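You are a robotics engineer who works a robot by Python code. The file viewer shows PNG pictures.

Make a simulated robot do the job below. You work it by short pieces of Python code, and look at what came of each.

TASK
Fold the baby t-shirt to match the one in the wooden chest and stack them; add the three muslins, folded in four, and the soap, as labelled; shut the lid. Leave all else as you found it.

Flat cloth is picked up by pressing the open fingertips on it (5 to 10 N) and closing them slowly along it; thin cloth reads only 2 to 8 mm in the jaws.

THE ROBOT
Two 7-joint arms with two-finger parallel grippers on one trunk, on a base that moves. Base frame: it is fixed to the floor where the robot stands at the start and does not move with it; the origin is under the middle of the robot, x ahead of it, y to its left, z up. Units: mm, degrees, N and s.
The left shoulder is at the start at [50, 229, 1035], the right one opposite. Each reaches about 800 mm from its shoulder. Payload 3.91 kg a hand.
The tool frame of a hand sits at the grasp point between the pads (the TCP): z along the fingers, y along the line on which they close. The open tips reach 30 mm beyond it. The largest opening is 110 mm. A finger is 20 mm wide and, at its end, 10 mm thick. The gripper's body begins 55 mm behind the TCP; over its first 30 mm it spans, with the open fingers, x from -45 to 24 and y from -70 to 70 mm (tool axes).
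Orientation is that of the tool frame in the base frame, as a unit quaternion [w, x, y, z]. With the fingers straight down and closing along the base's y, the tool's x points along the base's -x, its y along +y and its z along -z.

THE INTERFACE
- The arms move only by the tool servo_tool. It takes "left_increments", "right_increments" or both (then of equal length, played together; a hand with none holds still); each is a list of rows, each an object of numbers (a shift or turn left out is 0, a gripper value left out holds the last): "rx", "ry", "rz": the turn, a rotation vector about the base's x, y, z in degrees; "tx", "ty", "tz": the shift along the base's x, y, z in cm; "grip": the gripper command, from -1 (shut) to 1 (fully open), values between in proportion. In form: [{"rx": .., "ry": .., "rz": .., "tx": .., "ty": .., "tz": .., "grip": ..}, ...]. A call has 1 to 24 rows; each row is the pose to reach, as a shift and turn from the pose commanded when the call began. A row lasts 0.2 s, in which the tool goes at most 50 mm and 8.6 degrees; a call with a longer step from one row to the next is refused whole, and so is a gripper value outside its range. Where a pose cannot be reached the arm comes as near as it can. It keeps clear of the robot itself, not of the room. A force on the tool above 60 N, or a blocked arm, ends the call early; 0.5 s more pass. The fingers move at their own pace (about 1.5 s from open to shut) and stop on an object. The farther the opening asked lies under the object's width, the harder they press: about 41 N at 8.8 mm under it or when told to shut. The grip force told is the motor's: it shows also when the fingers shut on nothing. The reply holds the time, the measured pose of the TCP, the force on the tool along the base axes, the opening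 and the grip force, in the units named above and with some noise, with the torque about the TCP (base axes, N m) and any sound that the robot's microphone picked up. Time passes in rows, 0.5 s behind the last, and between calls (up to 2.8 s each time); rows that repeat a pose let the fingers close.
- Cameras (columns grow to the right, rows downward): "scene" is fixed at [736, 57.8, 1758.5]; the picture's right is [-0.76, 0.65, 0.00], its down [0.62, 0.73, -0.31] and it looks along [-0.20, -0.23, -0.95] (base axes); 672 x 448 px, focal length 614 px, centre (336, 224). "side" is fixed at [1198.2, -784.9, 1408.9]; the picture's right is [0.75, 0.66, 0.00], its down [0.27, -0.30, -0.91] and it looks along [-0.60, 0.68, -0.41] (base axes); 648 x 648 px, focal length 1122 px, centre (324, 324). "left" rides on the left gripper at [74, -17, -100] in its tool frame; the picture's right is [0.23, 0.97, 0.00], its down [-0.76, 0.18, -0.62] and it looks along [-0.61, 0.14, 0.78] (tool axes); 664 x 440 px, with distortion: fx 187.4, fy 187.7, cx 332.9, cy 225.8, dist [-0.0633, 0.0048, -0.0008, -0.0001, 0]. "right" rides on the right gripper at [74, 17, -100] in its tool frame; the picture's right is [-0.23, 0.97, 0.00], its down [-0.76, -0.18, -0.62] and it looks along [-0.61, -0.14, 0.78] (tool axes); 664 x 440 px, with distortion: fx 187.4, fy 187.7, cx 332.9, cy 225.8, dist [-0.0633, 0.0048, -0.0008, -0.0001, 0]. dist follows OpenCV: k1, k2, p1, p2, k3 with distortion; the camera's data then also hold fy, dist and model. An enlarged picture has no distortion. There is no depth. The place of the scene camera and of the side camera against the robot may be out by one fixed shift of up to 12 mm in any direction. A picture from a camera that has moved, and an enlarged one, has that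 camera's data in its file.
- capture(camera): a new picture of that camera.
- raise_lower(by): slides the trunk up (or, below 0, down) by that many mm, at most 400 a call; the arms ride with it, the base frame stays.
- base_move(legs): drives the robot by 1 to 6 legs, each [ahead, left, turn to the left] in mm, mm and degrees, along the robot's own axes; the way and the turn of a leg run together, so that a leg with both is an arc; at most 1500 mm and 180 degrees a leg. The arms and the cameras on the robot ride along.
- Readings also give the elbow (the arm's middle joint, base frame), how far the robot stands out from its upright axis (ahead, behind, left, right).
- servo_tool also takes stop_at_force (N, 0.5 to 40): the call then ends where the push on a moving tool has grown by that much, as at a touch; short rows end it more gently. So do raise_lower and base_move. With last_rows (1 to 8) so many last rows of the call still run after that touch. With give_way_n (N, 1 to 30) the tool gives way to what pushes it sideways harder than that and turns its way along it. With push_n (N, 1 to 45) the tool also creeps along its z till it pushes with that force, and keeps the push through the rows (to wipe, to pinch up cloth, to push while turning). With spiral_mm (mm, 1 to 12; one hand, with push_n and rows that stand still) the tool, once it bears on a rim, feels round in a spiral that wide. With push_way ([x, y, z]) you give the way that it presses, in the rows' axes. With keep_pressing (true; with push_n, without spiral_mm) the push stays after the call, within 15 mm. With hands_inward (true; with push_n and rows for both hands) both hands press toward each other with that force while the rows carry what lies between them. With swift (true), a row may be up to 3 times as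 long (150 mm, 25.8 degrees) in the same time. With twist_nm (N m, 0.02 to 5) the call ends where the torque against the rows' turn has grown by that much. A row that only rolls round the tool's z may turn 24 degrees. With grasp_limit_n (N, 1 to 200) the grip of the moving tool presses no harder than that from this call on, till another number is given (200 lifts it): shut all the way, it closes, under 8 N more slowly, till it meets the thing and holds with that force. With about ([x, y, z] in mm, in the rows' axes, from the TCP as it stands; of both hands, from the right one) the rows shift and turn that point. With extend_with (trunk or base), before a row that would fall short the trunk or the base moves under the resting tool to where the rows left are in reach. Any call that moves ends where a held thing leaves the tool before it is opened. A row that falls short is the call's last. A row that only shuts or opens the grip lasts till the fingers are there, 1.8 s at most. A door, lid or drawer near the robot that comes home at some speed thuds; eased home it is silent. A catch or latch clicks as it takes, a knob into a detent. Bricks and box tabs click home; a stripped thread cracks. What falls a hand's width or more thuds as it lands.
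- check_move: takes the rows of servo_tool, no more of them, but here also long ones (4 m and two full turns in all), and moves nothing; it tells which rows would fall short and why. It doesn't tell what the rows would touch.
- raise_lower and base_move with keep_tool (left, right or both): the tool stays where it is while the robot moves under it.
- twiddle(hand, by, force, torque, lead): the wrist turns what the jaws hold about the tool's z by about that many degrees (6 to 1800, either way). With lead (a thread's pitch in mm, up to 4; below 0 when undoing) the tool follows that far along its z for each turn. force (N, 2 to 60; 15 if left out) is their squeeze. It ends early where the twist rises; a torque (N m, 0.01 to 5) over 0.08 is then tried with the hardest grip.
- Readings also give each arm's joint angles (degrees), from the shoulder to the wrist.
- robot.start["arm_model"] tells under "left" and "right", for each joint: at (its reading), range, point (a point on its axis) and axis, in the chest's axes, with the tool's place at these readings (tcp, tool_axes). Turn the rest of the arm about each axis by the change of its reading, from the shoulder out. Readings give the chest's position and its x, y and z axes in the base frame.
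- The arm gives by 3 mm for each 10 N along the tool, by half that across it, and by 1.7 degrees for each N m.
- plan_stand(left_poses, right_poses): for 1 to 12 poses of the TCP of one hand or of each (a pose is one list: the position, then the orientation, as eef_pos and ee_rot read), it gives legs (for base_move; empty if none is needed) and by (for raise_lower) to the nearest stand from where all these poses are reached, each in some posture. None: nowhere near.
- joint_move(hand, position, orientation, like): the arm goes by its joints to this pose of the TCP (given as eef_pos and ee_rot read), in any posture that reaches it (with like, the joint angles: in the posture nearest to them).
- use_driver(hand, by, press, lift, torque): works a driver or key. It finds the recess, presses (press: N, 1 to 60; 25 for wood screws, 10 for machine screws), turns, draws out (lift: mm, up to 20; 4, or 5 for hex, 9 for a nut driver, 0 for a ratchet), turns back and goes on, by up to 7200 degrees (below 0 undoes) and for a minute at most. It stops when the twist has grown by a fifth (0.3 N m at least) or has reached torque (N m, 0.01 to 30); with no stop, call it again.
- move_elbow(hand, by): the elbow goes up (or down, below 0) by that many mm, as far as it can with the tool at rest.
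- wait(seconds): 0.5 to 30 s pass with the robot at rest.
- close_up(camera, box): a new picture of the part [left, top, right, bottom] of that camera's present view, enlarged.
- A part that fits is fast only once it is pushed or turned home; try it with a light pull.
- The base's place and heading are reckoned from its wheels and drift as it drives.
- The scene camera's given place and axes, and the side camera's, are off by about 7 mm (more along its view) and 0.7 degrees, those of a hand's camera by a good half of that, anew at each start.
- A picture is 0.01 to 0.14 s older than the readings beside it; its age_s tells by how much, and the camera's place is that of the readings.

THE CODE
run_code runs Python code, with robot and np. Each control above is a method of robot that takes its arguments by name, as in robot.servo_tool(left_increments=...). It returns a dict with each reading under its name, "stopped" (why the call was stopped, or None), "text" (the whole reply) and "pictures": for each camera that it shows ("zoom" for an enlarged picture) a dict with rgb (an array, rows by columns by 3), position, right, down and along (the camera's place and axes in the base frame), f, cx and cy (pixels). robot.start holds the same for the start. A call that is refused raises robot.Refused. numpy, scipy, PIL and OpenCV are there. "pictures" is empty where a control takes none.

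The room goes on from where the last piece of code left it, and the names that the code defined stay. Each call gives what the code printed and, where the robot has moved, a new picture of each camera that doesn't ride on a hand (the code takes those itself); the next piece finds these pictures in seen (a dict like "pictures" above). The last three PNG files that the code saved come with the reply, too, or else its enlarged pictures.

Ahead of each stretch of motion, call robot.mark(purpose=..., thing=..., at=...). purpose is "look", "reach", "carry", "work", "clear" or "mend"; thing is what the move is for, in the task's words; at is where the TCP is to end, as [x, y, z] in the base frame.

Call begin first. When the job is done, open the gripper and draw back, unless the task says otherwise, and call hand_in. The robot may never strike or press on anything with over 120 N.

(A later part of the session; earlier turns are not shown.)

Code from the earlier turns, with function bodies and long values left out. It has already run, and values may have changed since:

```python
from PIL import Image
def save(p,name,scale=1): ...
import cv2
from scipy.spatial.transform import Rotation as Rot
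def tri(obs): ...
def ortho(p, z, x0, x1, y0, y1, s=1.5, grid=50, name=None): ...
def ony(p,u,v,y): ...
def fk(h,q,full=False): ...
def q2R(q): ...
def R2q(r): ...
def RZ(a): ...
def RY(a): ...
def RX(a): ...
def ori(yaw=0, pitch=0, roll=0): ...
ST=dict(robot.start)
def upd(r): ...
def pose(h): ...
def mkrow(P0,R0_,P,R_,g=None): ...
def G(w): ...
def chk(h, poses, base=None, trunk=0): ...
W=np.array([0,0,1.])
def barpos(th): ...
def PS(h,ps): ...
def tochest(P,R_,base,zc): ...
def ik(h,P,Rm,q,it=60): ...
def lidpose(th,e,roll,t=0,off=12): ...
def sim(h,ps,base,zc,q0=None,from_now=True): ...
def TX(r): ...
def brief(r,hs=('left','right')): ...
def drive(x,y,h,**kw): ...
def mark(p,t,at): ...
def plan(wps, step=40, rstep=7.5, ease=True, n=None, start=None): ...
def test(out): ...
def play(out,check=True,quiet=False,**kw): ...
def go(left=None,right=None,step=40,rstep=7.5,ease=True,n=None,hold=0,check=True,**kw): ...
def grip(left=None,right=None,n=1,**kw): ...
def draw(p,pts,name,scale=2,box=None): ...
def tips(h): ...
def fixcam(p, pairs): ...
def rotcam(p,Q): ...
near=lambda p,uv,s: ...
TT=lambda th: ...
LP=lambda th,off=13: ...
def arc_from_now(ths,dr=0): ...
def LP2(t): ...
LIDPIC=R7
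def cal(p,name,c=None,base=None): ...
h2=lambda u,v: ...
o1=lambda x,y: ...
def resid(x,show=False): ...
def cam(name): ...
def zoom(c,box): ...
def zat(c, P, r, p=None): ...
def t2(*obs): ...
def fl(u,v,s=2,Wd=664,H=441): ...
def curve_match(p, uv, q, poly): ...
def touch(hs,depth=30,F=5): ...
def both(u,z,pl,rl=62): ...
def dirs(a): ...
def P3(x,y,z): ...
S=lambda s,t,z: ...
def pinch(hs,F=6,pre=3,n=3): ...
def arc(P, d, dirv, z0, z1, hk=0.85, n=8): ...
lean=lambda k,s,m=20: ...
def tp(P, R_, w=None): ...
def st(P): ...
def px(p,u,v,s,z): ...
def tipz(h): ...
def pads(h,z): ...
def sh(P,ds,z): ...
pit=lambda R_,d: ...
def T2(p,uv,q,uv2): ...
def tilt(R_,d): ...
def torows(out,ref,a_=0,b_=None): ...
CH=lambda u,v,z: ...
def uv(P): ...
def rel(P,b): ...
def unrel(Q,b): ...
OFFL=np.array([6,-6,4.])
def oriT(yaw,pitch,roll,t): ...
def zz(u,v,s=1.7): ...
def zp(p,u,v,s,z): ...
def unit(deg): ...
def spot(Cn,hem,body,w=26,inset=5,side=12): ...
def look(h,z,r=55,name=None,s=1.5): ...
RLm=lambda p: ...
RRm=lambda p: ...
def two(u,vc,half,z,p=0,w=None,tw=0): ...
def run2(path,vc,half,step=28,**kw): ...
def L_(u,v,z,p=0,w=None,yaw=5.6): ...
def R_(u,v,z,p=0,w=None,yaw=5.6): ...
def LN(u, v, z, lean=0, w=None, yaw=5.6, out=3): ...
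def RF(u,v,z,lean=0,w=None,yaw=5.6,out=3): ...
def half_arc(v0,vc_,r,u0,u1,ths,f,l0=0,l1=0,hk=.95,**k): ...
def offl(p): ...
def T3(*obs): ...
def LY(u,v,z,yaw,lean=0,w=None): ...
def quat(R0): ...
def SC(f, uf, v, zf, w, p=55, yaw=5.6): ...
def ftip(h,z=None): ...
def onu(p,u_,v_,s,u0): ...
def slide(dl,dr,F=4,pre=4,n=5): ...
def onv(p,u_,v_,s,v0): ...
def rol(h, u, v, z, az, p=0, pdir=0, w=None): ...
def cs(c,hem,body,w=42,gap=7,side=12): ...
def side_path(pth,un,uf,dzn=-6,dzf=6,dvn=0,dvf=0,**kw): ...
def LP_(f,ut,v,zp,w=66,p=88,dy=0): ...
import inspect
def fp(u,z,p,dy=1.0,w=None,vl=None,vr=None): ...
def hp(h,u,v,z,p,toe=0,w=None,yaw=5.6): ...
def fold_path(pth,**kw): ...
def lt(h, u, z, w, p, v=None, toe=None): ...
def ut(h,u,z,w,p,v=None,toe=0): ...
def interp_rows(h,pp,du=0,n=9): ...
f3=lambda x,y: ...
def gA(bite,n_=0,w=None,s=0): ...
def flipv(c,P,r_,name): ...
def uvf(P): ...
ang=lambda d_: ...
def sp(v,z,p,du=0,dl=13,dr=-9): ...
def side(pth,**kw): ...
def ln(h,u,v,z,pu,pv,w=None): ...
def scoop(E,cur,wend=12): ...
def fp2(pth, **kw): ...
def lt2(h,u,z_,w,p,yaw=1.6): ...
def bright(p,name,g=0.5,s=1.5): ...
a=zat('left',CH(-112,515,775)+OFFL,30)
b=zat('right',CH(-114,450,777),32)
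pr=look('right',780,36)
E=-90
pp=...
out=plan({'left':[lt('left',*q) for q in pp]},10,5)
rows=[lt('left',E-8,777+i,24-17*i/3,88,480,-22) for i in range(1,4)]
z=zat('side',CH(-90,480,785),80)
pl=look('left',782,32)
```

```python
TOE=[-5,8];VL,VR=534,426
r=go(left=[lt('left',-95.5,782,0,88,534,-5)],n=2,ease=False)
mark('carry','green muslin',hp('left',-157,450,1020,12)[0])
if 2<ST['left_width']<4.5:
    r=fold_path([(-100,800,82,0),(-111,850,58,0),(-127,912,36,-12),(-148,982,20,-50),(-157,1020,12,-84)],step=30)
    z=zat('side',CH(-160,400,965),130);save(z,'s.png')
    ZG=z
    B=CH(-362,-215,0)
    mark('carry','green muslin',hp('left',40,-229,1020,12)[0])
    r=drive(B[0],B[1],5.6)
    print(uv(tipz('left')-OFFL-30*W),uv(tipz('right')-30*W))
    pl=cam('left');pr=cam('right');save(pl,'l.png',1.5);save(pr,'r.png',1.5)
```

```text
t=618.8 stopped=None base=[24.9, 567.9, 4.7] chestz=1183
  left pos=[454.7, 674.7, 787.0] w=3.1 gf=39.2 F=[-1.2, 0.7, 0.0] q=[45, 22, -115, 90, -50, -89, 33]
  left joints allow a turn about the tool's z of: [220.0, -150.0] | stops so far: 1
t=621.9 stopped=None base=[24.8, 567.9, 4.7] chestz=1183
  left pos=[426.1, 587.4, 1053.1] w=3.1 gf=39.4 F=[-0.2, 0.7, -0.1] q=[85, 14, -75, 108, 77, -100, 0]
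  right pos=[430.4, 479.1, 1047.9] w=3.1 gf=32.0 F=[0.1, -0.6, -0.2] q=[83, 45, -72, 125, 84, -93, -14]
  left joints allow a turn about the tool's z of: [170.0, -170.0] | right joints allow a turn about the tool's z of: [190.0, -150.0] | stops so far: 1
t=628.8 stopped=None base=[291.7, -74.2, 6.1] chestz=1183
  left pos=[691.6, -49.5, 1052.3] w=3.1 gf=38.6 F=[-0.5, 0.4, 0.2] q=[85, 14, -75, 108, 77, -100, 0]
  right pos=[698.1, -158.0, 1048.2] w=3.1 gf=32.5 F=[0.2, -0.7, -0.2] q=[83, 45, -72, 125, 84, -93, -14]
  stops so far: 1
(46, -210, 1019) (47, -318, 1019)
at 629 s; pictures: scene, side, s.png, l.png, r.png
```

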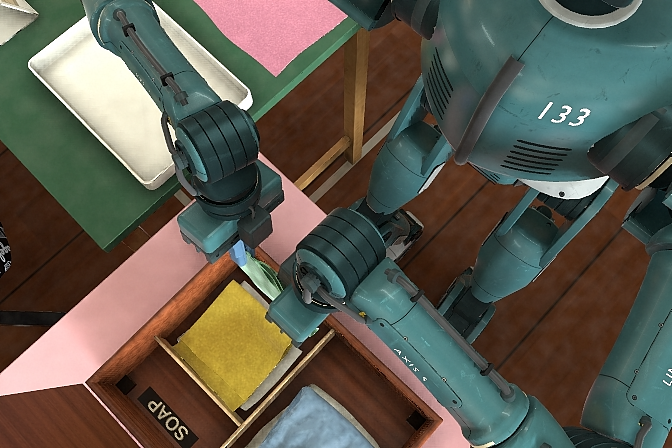

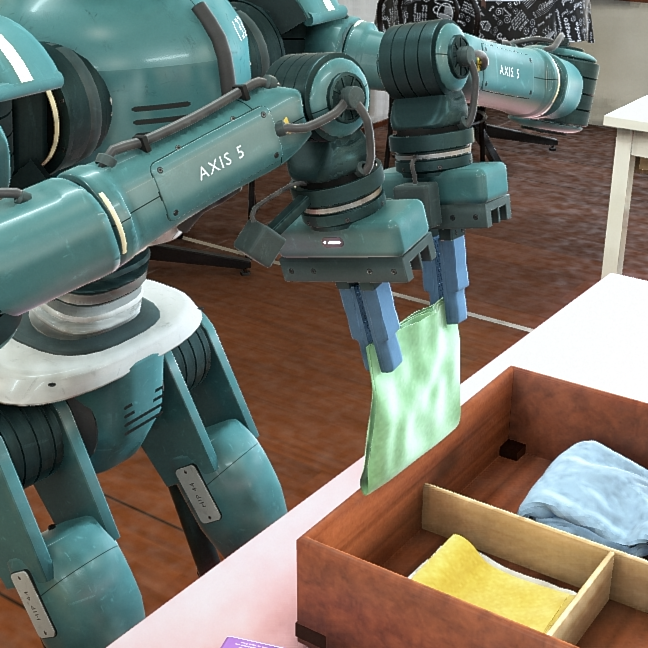

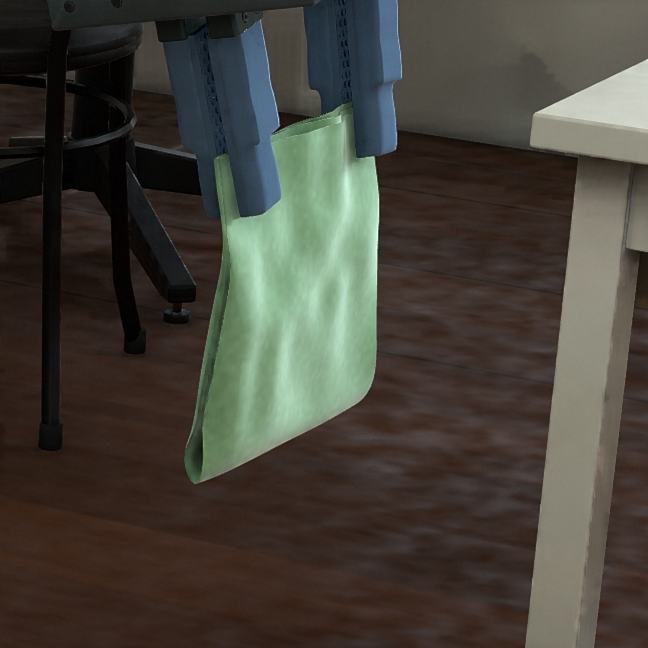

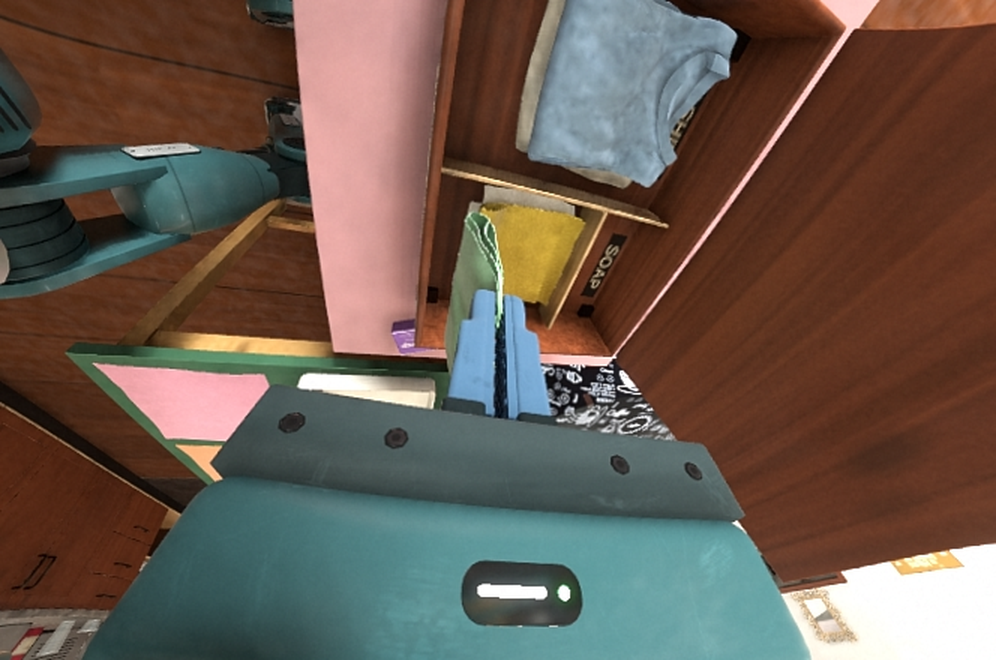

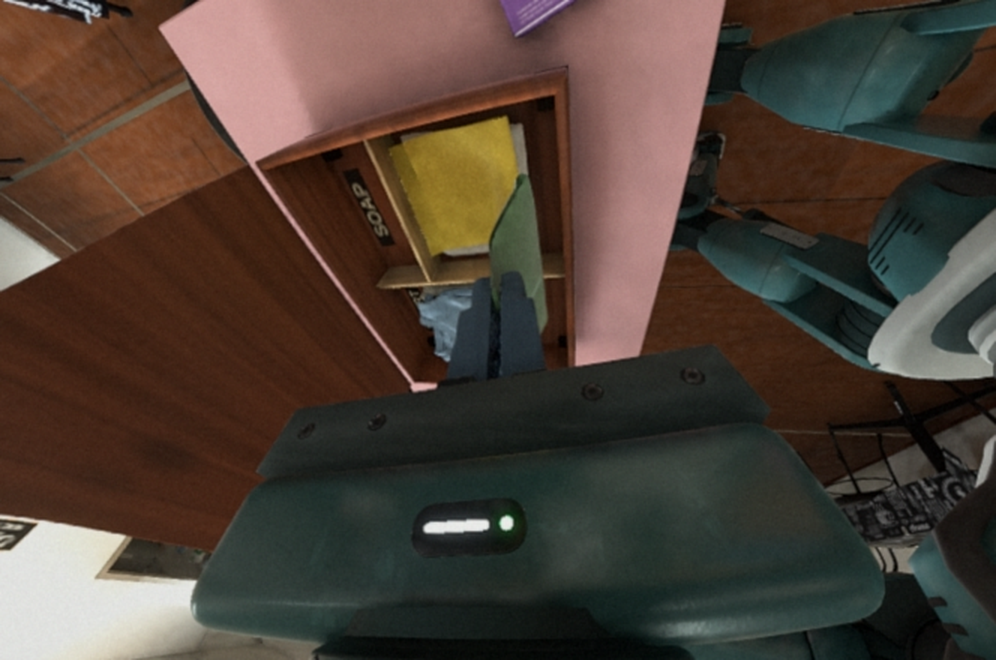

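```python
print('hang',onv(ZG,235,217,1,342),onv(ZG,195,483,1,332),onv(ZG,372,157,1,452),onv(ZG,365,398,1,462))
a=zat('left',CH(140,-270,810)+OFFL,130);save(a,'l.png',1.5)
b=zat('right',CH(140,-300,810),130);save(b,'r.png',1.5)
```

```text
hang (-173, 342, 1021) (-177, 332, 913) (-166, 452, 1024) (-164, 462, 918)
at 629 s; pictures: l.png, r.png
```

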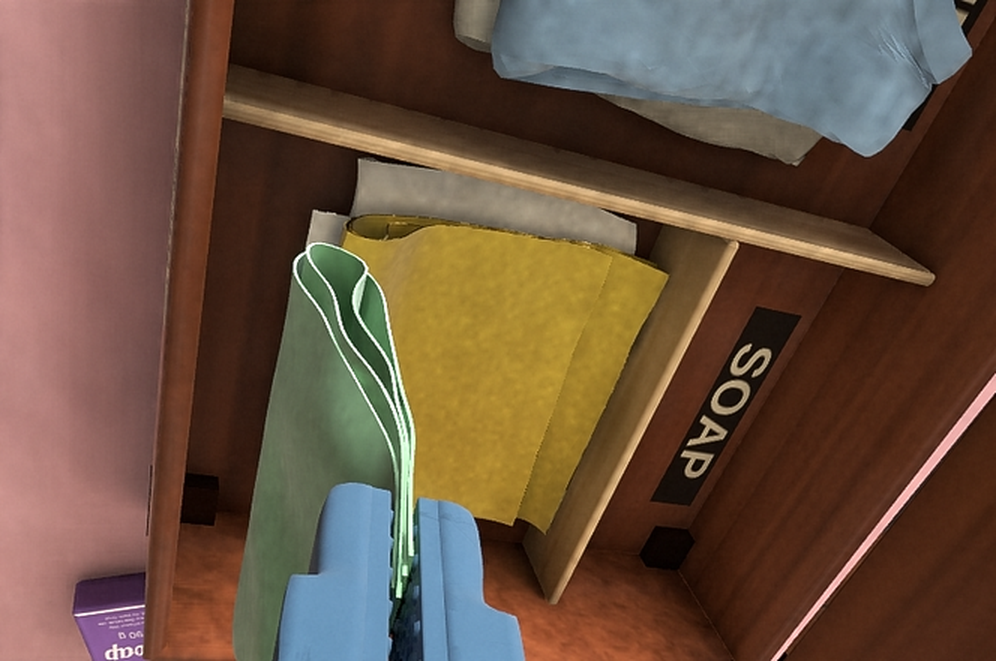

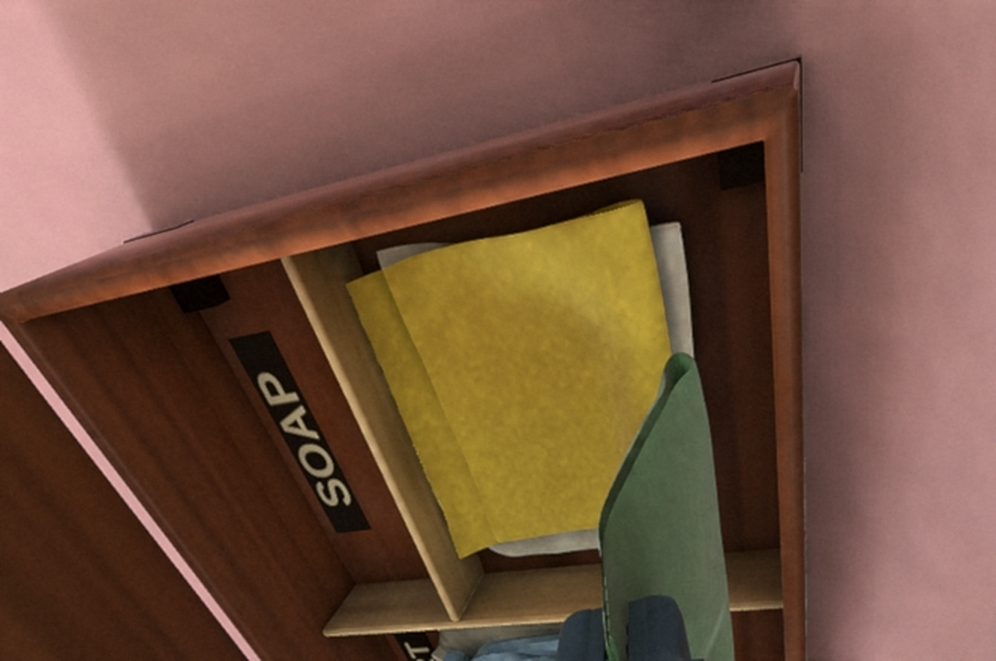

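```python
A_=offl(a)
print('cross L',T3((A_,734,243,1.5),(b,455,618,1.5)))
print('len far',T3((A_,932,280,1.5),(b,326,633,1.5)))
print('yel FL',T3((A_,668,274,1.5),(b,460,558,1.5)),'FR',T3((A_,545,534,1.5),(b,347,285,1.5)))
for nm,q,zz_ in [('cross L',(734,243),833),('cross R',(552,602),833),('cross foot',(665,226),787),('yel NL',(345,228),808),('white NL',(313,211),795),('green bottom',(320,245),913)]: print('L',nm,uv(px(A_,*q,1.5,zz_)))
for nm,q,zz_ in [('cross L',(455,618),833),('cross R',(286,260),833),('yel NR',(641,200),803),('white NR',(680,223),795),('rim in',(765,141),881),('rim in far',(22,321),881),('green bottom',(680,353),913)]: print('R',nm,uv(px(b,*q,1.5,zz_)))
```

```text
cross L ((np.float64(209.8), np.float64(-196.5), np.float64(834.3)), [0.7, 0.7])
len far ((np.float64(301.0), np.float64(-193.6), np.float64(836.4)), [0.3, 0.3])
yel FL ((np.float64(206.0), np.float64(-219.7), np.float64(807.8)), [1.0, 1.0]) FR ((np.float64(204.6), np.float64(-356.4), np.float64(804.8)), [1.2, 1.2])
L cross L (210, -197, 833)
L cross R (206, -377, 833)
L cross foot (207, -208, 787)
L yel NL (71, -226, 808)
L white NL (60, -226, 795)
L green bottom (43, -197, 913)
R cross L (212, -195, 833)
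R cross R (211, -373, 833)
R yel NR (70, -361, 803)
R white NR (58, -350, 795)
R rim in (19, -378, 881)
R rim in far (300, -380, 881)
R green bottom (45, -339, 913)
at 629 s; pictures: none, as the robot has not moved
```

```python
P_=[(58,960,8,-5,8),(64,910,4,-5,7),(80,894,3,-5,6),(112,874,0,-4,5),(142,846,-5,-4,4),(159,816,-10,-4,4)]
mark('carry','green muslin',hp('left',159,-233,816,-10)[0])
out=plan({'left':[hp('left',u,-233,z_,p,tl) for u,z_,p,tl,tr in P_],'right':[hp('right',u,-341,z_,p,tr) for u,z_,p,tl,tr in P_]},20)
print(test(out));r=play(out)
pl=zat('left',CH(120,-250,812)+OFFL,100);save(pl,'l.png',1.5)
z=zat('side',CH(120,-285,825),140);save(z,'s.png',1.4)
```

```text
every row is in reach
t=632.3 stopped=None base=[291.7, -74.1, 6.1] chestz=1182
  left pos=[817.3, -60.4, 850.1] w=3.1 gf=38.2 F=[-0.7, 0.2, -0.2] q=[70, -7, -81, 40, 78, -87, -45]
  right pos=[823.0, -165.7, 845.1] w=3.1 gf=31.8 F=[-0.2, -0.8, -0.8] q=[69, 26, -82, 68, 83, -86, -48]
  left joints allow a turn about the tool's z of: [120.0, -220.0] | right joints allow a turn about the tool's z of: [220.0, -120.0] | stops so far: 1
at 632 s; pictures: scene, side, l.png, s.png
```

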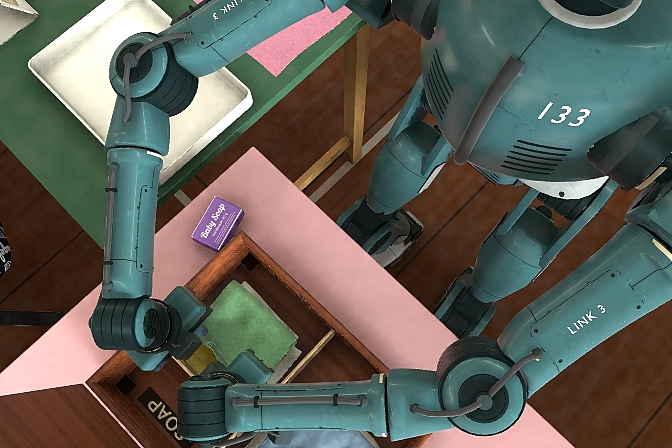

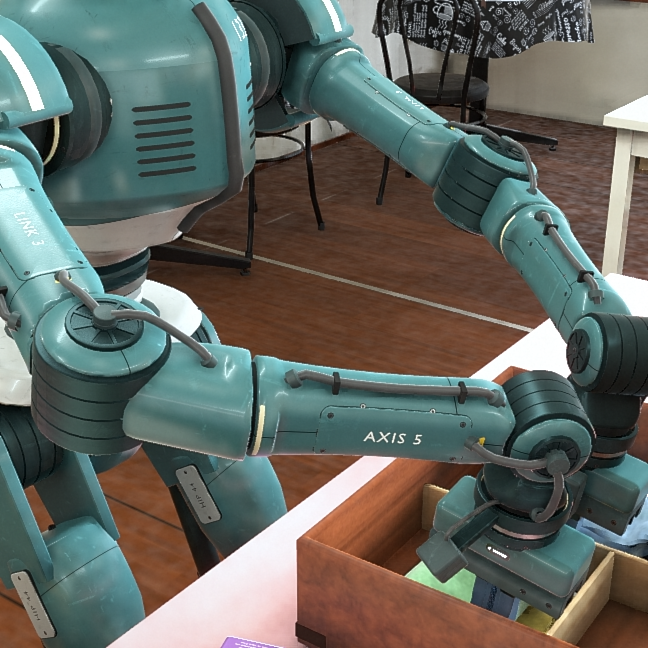

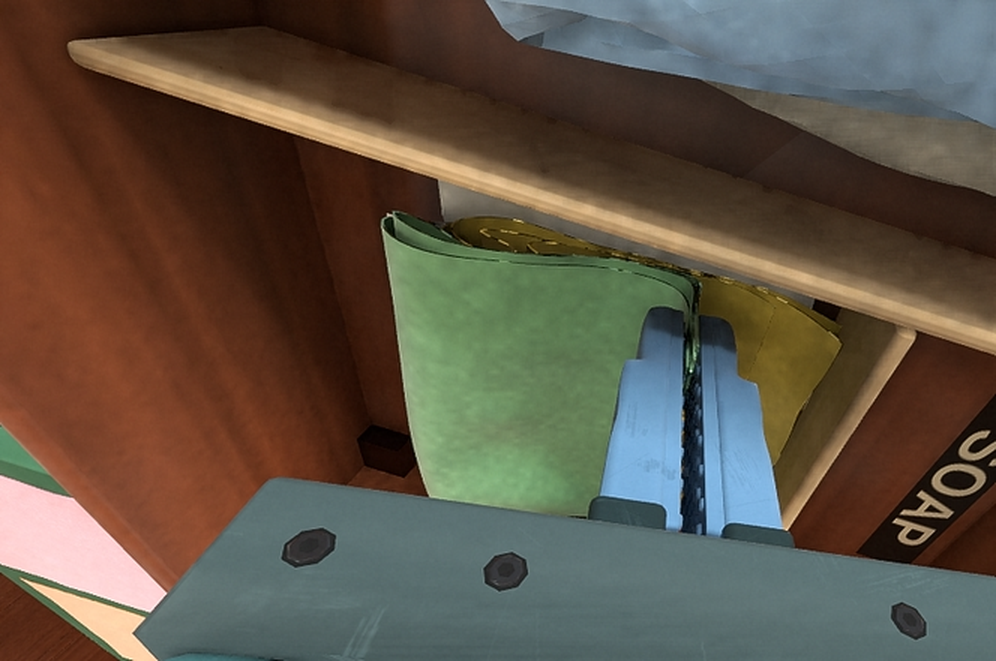

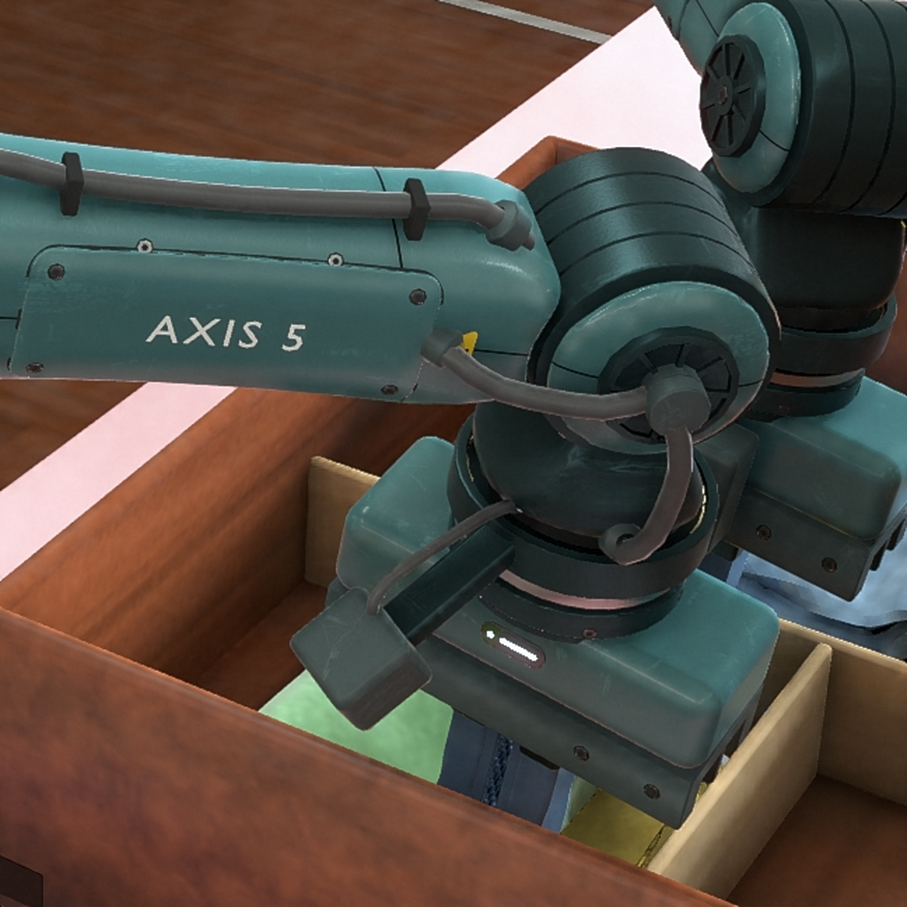

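```python
mark('clear','green muslin',hp('left',175,-233,925,0)[0])
r=grip(left=13,right=13)
P_=[(166,826,-10),(175,841,-8),(180,868,-4),(175,925,0)]
r=go(left=[hp('left',u,-233,z_,p,-4) for u,z_,p in P_],right=[hp('right',u,-341,z_,p,4) for u,z_,p in P_],step=16)
pl=zat('left',CH(130,-270,810)+OFFL,110);save(pl,'l.png',1.5)
z=zat('side',CH(120,-285,815),120);save(z,'s.png',1.4)
sc=zat('scene',(690,-295,790),90);save(sc,'t.png',1.4)
```

```text
t=632.9 stopped=None base=[291.7, -74.1, 6.1] chestz=1182
  left pos=[817.6, -60.4, 849.7] w=13.0 gf=0.0 F=[-0.5, 0.8, 0.1] q=[70, -7, -80, 40, 78, -87, -45]
  right pos=[822.6, -166.7, 845.5] w=13.0 gf=0.1 F=[0.0, -1.0, -0.8] q=[69, 26, -82, 68, 83, -86, -48]
  left joints allow a turn about the tool's z of: [120.0, -220.0] | right joints allow a turn about the tool's z of: [220.0, -120.0] | stops so far: 1
t=635.3 stopped=None base=[291.7, -74.1, 6.1] chestz=1183
  left pos=[828.5, -59.8, 959.4] w=13.0 gf=0.1 F=[-0.3, 0.2, -0.1] q=[80, 0, -79, 59, 78, -91, -33]
  right pos=[833.3, -165.6, 955.1] w=13.0 gf=0.1 F=[0.2, -0.8, -0.6] q=[79, 32, -80, 83, 82, -90, -40]
  left joints allow a turn about the tool's z of: [140.0, -210.0] | right joints allow a turn about the tool's z of: [210.0, -130.0] | stops so far: 1
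at 635 s; pictures: scene, side, l.png, s.png, t.png
```

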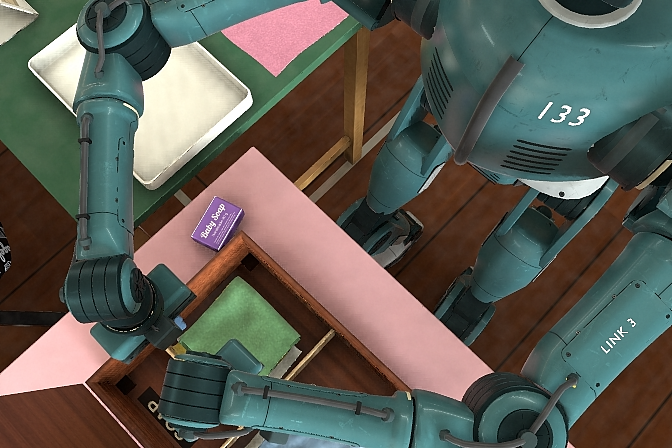

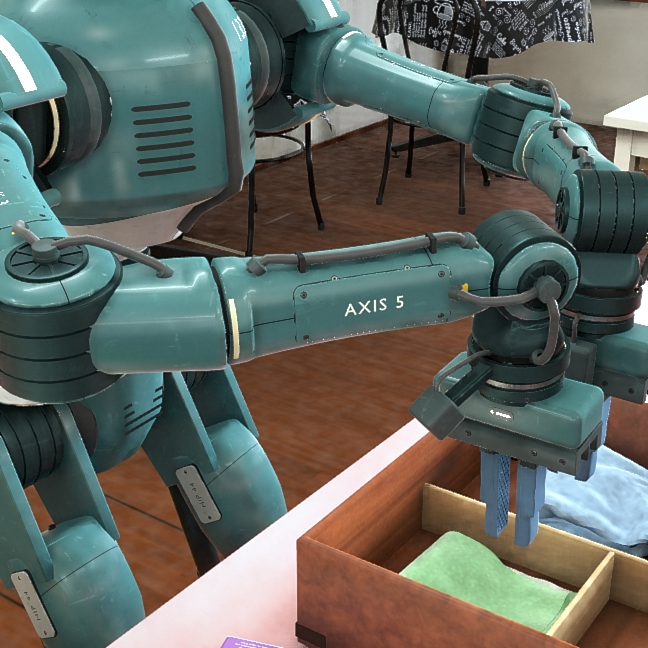

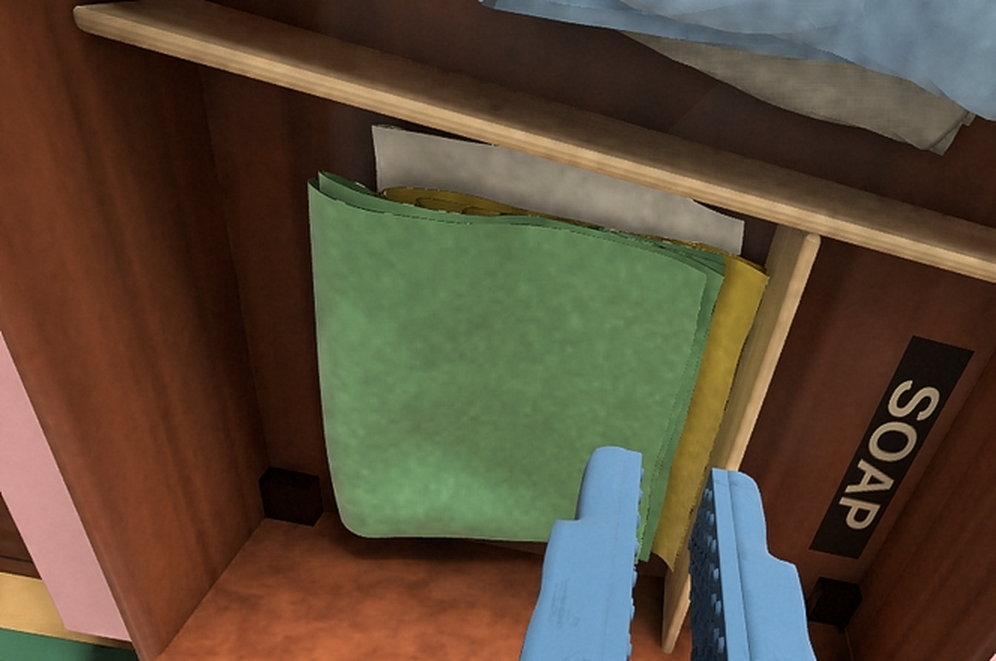

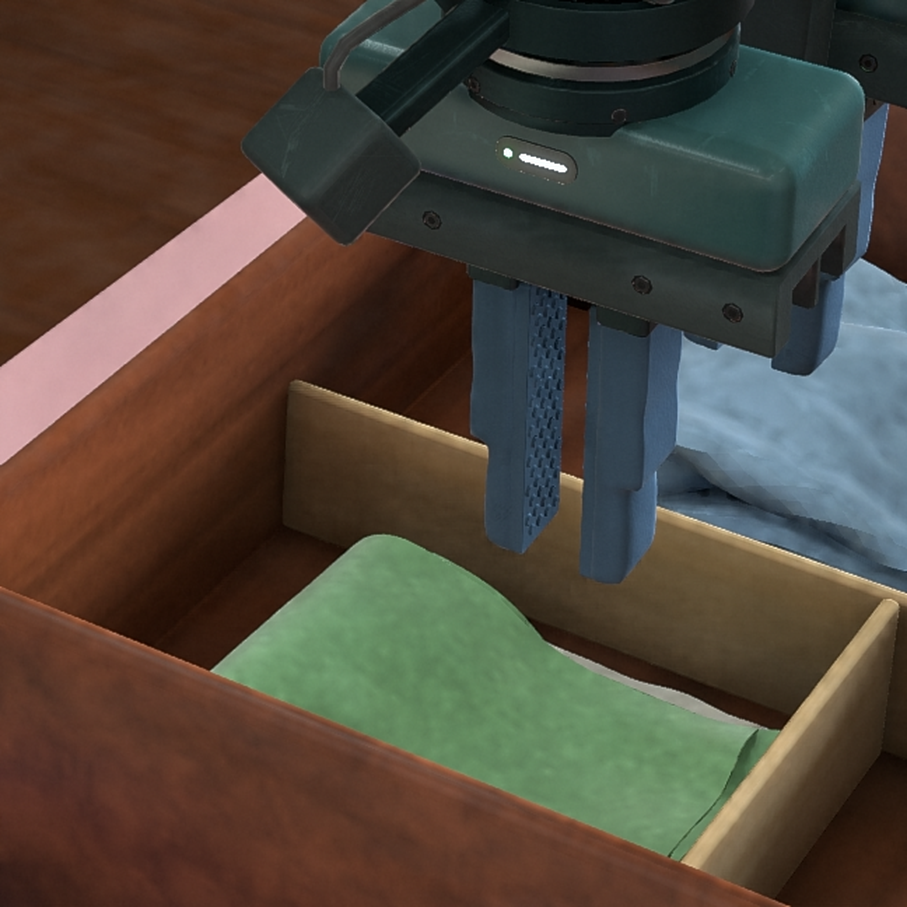

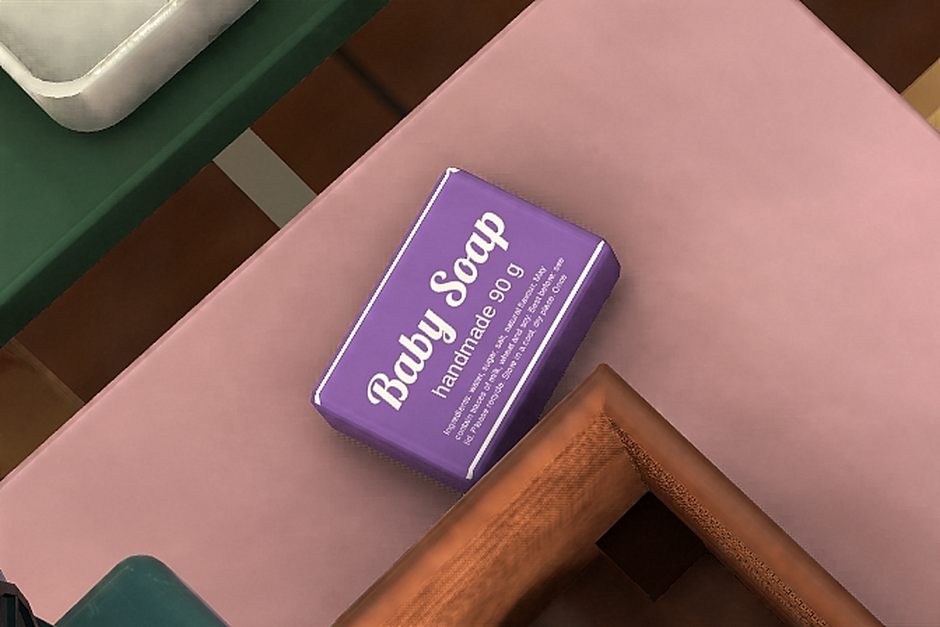

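```python
pr=cam('right');save(pr,'r.png',1.5)
for zz_ in (800,805,810):
    C_=[uvf(px(sc,*q,1.4,zz_)) for q in [(452,168),(609,241),(470,480),(312,402)]]
    print(zz_,np.round(C_).tolist(),[round(np.linalg.norm(C_[i]-C_[(i+1)%4])) for i in range(4)],round(ang(C_[3]-C_[0]),1))
print([uv(px(sc,*q,1.4,780)) for q in [(620,272),(463,492),(335,428)]], uv(px(sc,603,365,1.4,881)))
try:
    b=zat('right',CH(30,-455,795),70);save(b,'b.png',1.5)
except Exception as e: print(e)
```

```text
800 [[-5.0, -492.0], [-21.0, -444.0], [54.0, -420.0], [70.0, -468.0]] [51, 79, 51, 78] 17.6
805 [[-4.0, -490.0], [-21.0, -442.0], [54.0, -418.0], [70.0, -467.0]] [51, 78, 51, 78] 17.6
810 [[-4.0, -488.0], [-20.0, -440.0], [54.0, -417.0], [70.0, -465.0]] [50, 78, 50, 77] 17.6
[(-20, -442, 780), (57, -425, 780), (69, -466, 780)] (13, -392, 881)
at 635 s; pictures: r.png, b.png
```

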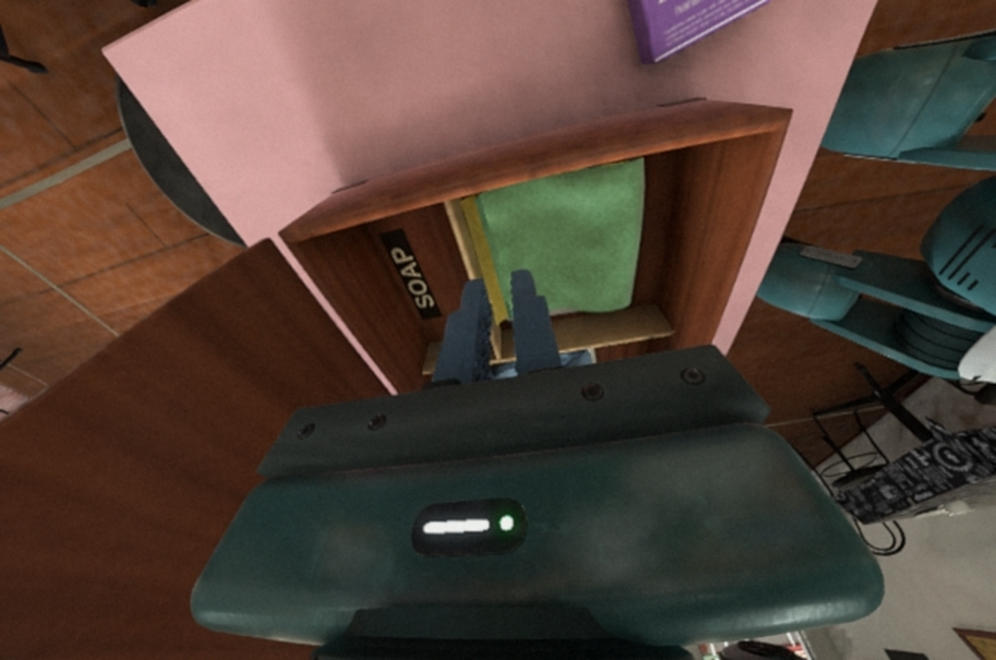

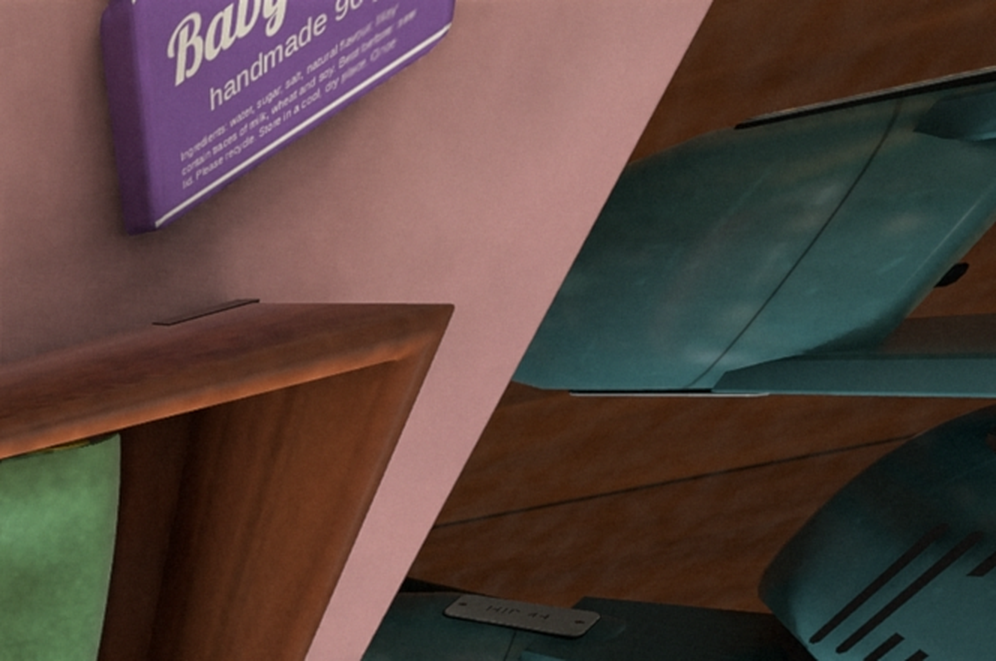

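```python
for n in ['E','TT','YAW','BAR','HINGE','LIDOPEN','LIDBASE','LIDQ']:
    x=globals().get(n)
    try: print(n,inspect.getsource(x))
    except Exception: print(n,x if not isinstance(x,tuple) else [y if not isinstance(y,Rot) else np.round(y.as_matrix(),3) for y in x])
print(type(LIDPIC))
try: save(LIDPIC,'a.png',1.5)
except Exception as e: print(e)
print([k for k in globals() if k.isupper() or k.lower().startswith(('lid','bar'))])
st=robot.start['pictures']
save(st['scene'],'b.png',1.5);save(st['side'],'c.png',1.3)
```

```text
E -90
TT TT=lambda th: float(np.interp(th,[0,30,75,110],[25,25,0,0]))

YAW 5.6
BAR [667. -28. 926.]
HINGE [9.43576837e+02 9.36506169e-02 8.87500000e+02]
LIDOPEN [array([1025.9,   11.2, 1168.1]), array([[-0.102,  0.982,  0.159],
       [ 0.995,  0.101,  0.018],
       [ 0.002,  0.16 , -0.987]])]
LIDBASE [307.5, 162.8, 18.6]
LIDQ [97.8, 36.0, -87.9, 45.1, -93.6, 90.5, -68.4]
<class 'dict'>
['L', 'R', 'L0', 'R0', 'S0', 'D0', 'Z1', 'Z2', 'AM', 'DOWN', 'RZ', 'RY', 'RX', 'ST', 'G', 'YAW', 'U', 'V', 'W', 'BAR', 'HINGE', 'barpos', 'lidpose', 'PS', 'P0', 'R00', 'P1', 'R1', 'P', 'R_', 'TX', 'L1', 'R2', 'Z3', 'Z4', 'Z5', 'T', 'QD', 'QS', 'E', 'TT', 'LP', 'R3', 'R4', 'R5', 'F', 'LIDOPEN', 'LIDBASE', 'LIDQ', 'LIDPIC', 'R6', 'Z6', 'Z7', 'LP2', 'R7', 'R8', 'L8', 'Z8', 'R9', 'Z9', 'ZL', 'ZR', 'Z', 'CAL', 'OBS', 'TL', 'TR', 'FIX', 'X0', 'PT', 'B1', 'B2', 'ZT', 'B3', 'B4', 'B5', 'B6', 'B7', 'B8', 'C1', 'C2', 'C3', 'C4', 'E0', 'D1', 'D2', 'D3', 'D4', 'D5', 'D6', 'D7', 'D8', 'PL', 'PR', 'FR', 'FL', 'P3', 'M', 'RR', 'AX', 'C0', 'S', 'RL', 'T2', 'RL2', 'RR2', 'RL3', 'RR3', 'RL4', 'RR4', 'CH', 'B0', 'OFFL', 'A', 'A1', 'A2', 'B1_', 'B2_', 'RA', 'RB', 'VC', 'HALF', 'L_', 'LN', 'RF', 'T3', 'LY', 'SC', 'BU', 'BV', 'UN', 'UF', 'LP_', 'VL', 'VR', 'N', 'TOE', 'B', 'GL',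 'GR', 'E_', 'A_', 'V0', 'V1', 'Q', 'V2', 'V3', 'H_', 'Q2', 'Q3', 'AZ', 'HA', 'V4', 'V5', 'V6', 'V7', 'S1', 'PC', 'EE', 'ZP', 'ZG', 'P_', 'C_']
at 635 s; pictures: a.png, b.png, c.png
```

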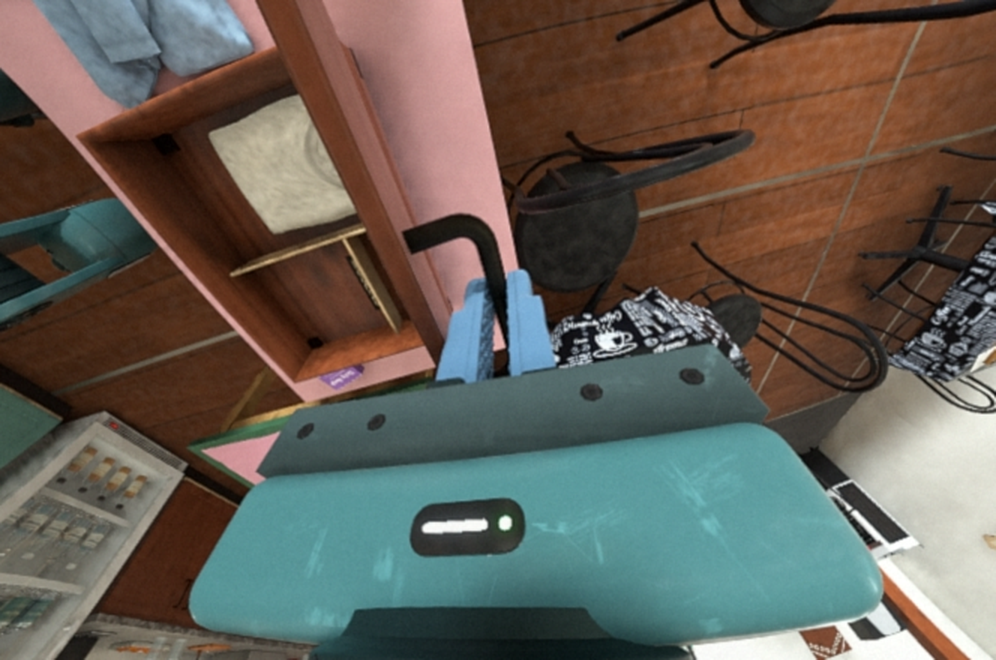

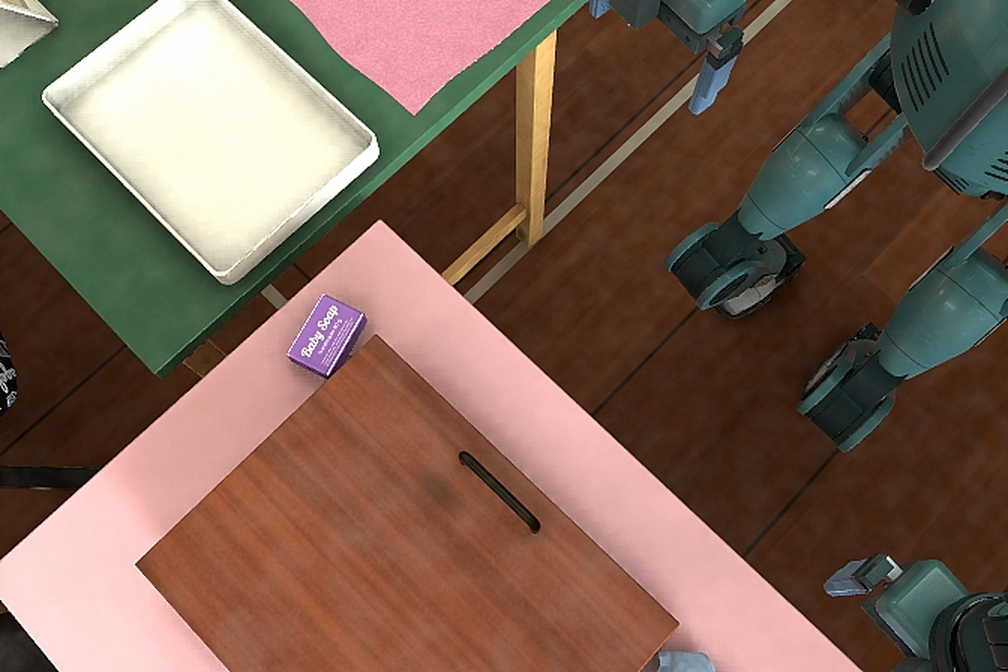

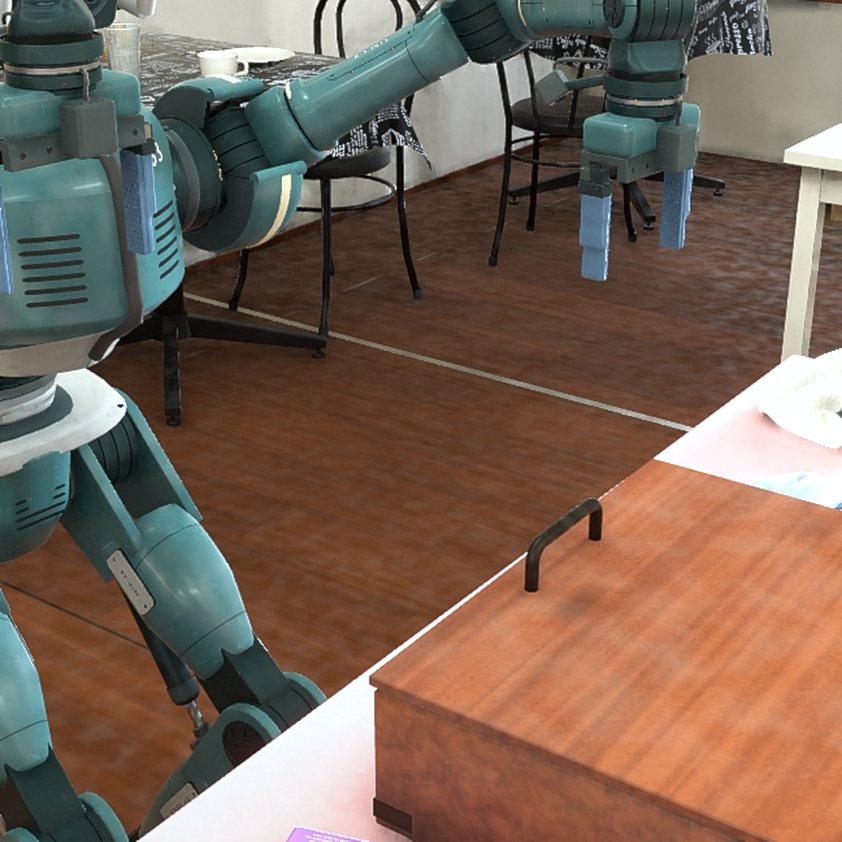

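```python
HG=np.array([311.,887.5]);BR=np.array([-278.,38.5]);VB=-190.
def bar_uz(th,HG_=None):
    c,s=np.cos(np.radians(th)),np.sin(np.radians(th))
    return (HG if HG_ is None else HG_)+np.array([BR[0]*c+BR[1]*s,-BR[0]*s+BR[1]*c])
def lidp(h,th,p,toe=0,off=13,w=None,yaw=5.6,v=None,du=0,dz=0):
    b_=bar_uz(th);n=np.cos(np.radians(p))*unit(yaw)+np.sin(np.radians(p))*W
    R0=Rot.from_rotvec(n*np.radians(toe))*ori(yaw,p,-90 if h=='left' else -270)
    return CH(b_[0]+du,VB if v is None else v,b_[1]+dz)+(OFFL if h=='left' else 0)-off*R0.apply([0,0,1]),R0,w
print(bar_uz(0),bar_uz(100))
ths=[100,85,70,55,40,25,12,0]
for h,(bu,bv,hd_) in [('right',(-317,35,18.6)),('right',(-335,0,25.6)),('right',(-345,-60,30.6)),('right',(-350,-120,35.6)),('left',(-340,-210,-19.4))]:
    Bp=CH(bu,bv,0);bs=(Bp[0],Bp[1],hd_)
    for zc in (1274,):
        for p0,toe0 in ((68,0),(60,0),(62,20 if h=='right' else -20)):
            ps=[lidp(h,100,9,off=110)[:2]]+[lidp(h,t,p0+(9-p0)*t/100,toe0*np.interp(t,[0,30,75],[1,1,0]))[:2] for t in ths]
            o=sim(h,ps,bs,zc)
            print(h,bu,bv,hd_,p0,toe0,[(round(float(a_)),round(b_)) for a_,b_,c_ in o],np.round(o[-1][2]).astype(int).tolist())
```

```text
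[ 33. 926.] [ 397.18929188 1154.5911005 ]
right -317 35 18.6 68 0 [(0, 15), (0, 24), (0, 28), (0, 31), (0, 12), (53, 0), (122, 0), (29, 0), (0, 11)] [22, 70, -101, 133, -53, -89, 29]
right -317 35 18.6 60 0 [(0, 15), (0, 24), (0, 27), (0, 30), (0, 14), (30, 0), (120, 0), (57, 0), (0, 6)] [27, 73, -102, 138, -42, -85, 27]
right -317 35 18.6 62 20 [(0, 15), (0, 24), (0, 27), (0, 32), (0, 14), (5, 0), (59, 0), (0, 0), (0, 12)] [55, 83, -134, 132, -63, -62, 46]
right -335 0 25.6 68 0 [(0, 14), (0, 24), (0, 27), (0, 29), (0, 10), (67, 0), (131, 0), (34, 0), (0, 10)] [20, 67, -100, 134, -50, -97, 29]
right -335 0 25.6 60 0 [(0, 14), (0, 24), (0, 26), (0, 28), (0, 13), (43, 0), (132, 0), (62, 0), (0, 6)] [26, 70, -102, 138, -40, -93, 28]
right -335 0 25.6 62 20 [(0, 14), (0, 24), (0, 26), (0, 30), (0, 12), (32, 0), (91, 0), (20, 0), (0, 10)] [38, 82, -119, 134, -60, -70, 45]
right -345 -60 30.6 68 0 [(0, 14), (0, 24), (0, 26), (0, 27), (0, 10), (60, 0), (109, 0), (23, 0), (0, 9)] [20, 58, -97, 133, -46, -106, 25]
right -345 -60 30.6 60 0 [(0, 14), (0, 24), (0, 25), (0, 26), (0, 12), (39, 0), (112, 0), (48, 0), (0, 7)] [28, 60, -101, 137, -35, -104, 26]
right -345 -60 30.6 62 20 [(0, 14), (0, 24), (0, 25), (0, 28), (0, 11), (57, 0), (127, 0), (43, 0), (0, 8)] [28, 74, -107, 136, -53, -78, 37]
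right -350 -120 35.6 68 0 [(0, 13), (0, 23), (0, 25), (0, 25), (0, 11), (40, 0), (72, 0), (10, 0), (0, 2)] [21, 49, -94, 130, -43, -113, 21]
right -350 -120 35.6 60 0 [(0, 13), (0, 23), (0, 24), (0, 24), (0, 13), (23, 0), (76, 0), (19, 0), (0, 0)] [35, 50, -105, 135, -27, -115, 29]
right -350 -120 35.6 62 20 [(0, 13), (0, 23), (0, 24), (0, 26), (0, 11), (64, 0), (134, 0), (45, 0), (0, 8)] [24, 65, -101, 136, -48, -87, 32]
left -340 -210 -19.4 68 0 [(0, 15), (0, 23), (0, 24), (0, 24), (0, 20), (0, 6), (0, 1), (34, 0), (44, 0)] [79, 2, -147, 124, 29, -115, 82]
left -340 -210 -19.4 60 0 [(0, 15), (0, 23), (0, 23), (0, 23), (0, 22), (0, 7), (0, 2), (7, 0), (37, 0)] [66, 24, -129, 128, 5, -115, 52]
left -340 -210 -19.4 62 -20 [(0, 15), (0, 23), (0, 23), (0, 25), (0, 18), (0, 1), (54, 0), (0, 0), (0, 12)] [39, 49, -108, 132, -37, -93, 26]
at 635 s; pictures: none, as the robot has not moved
```

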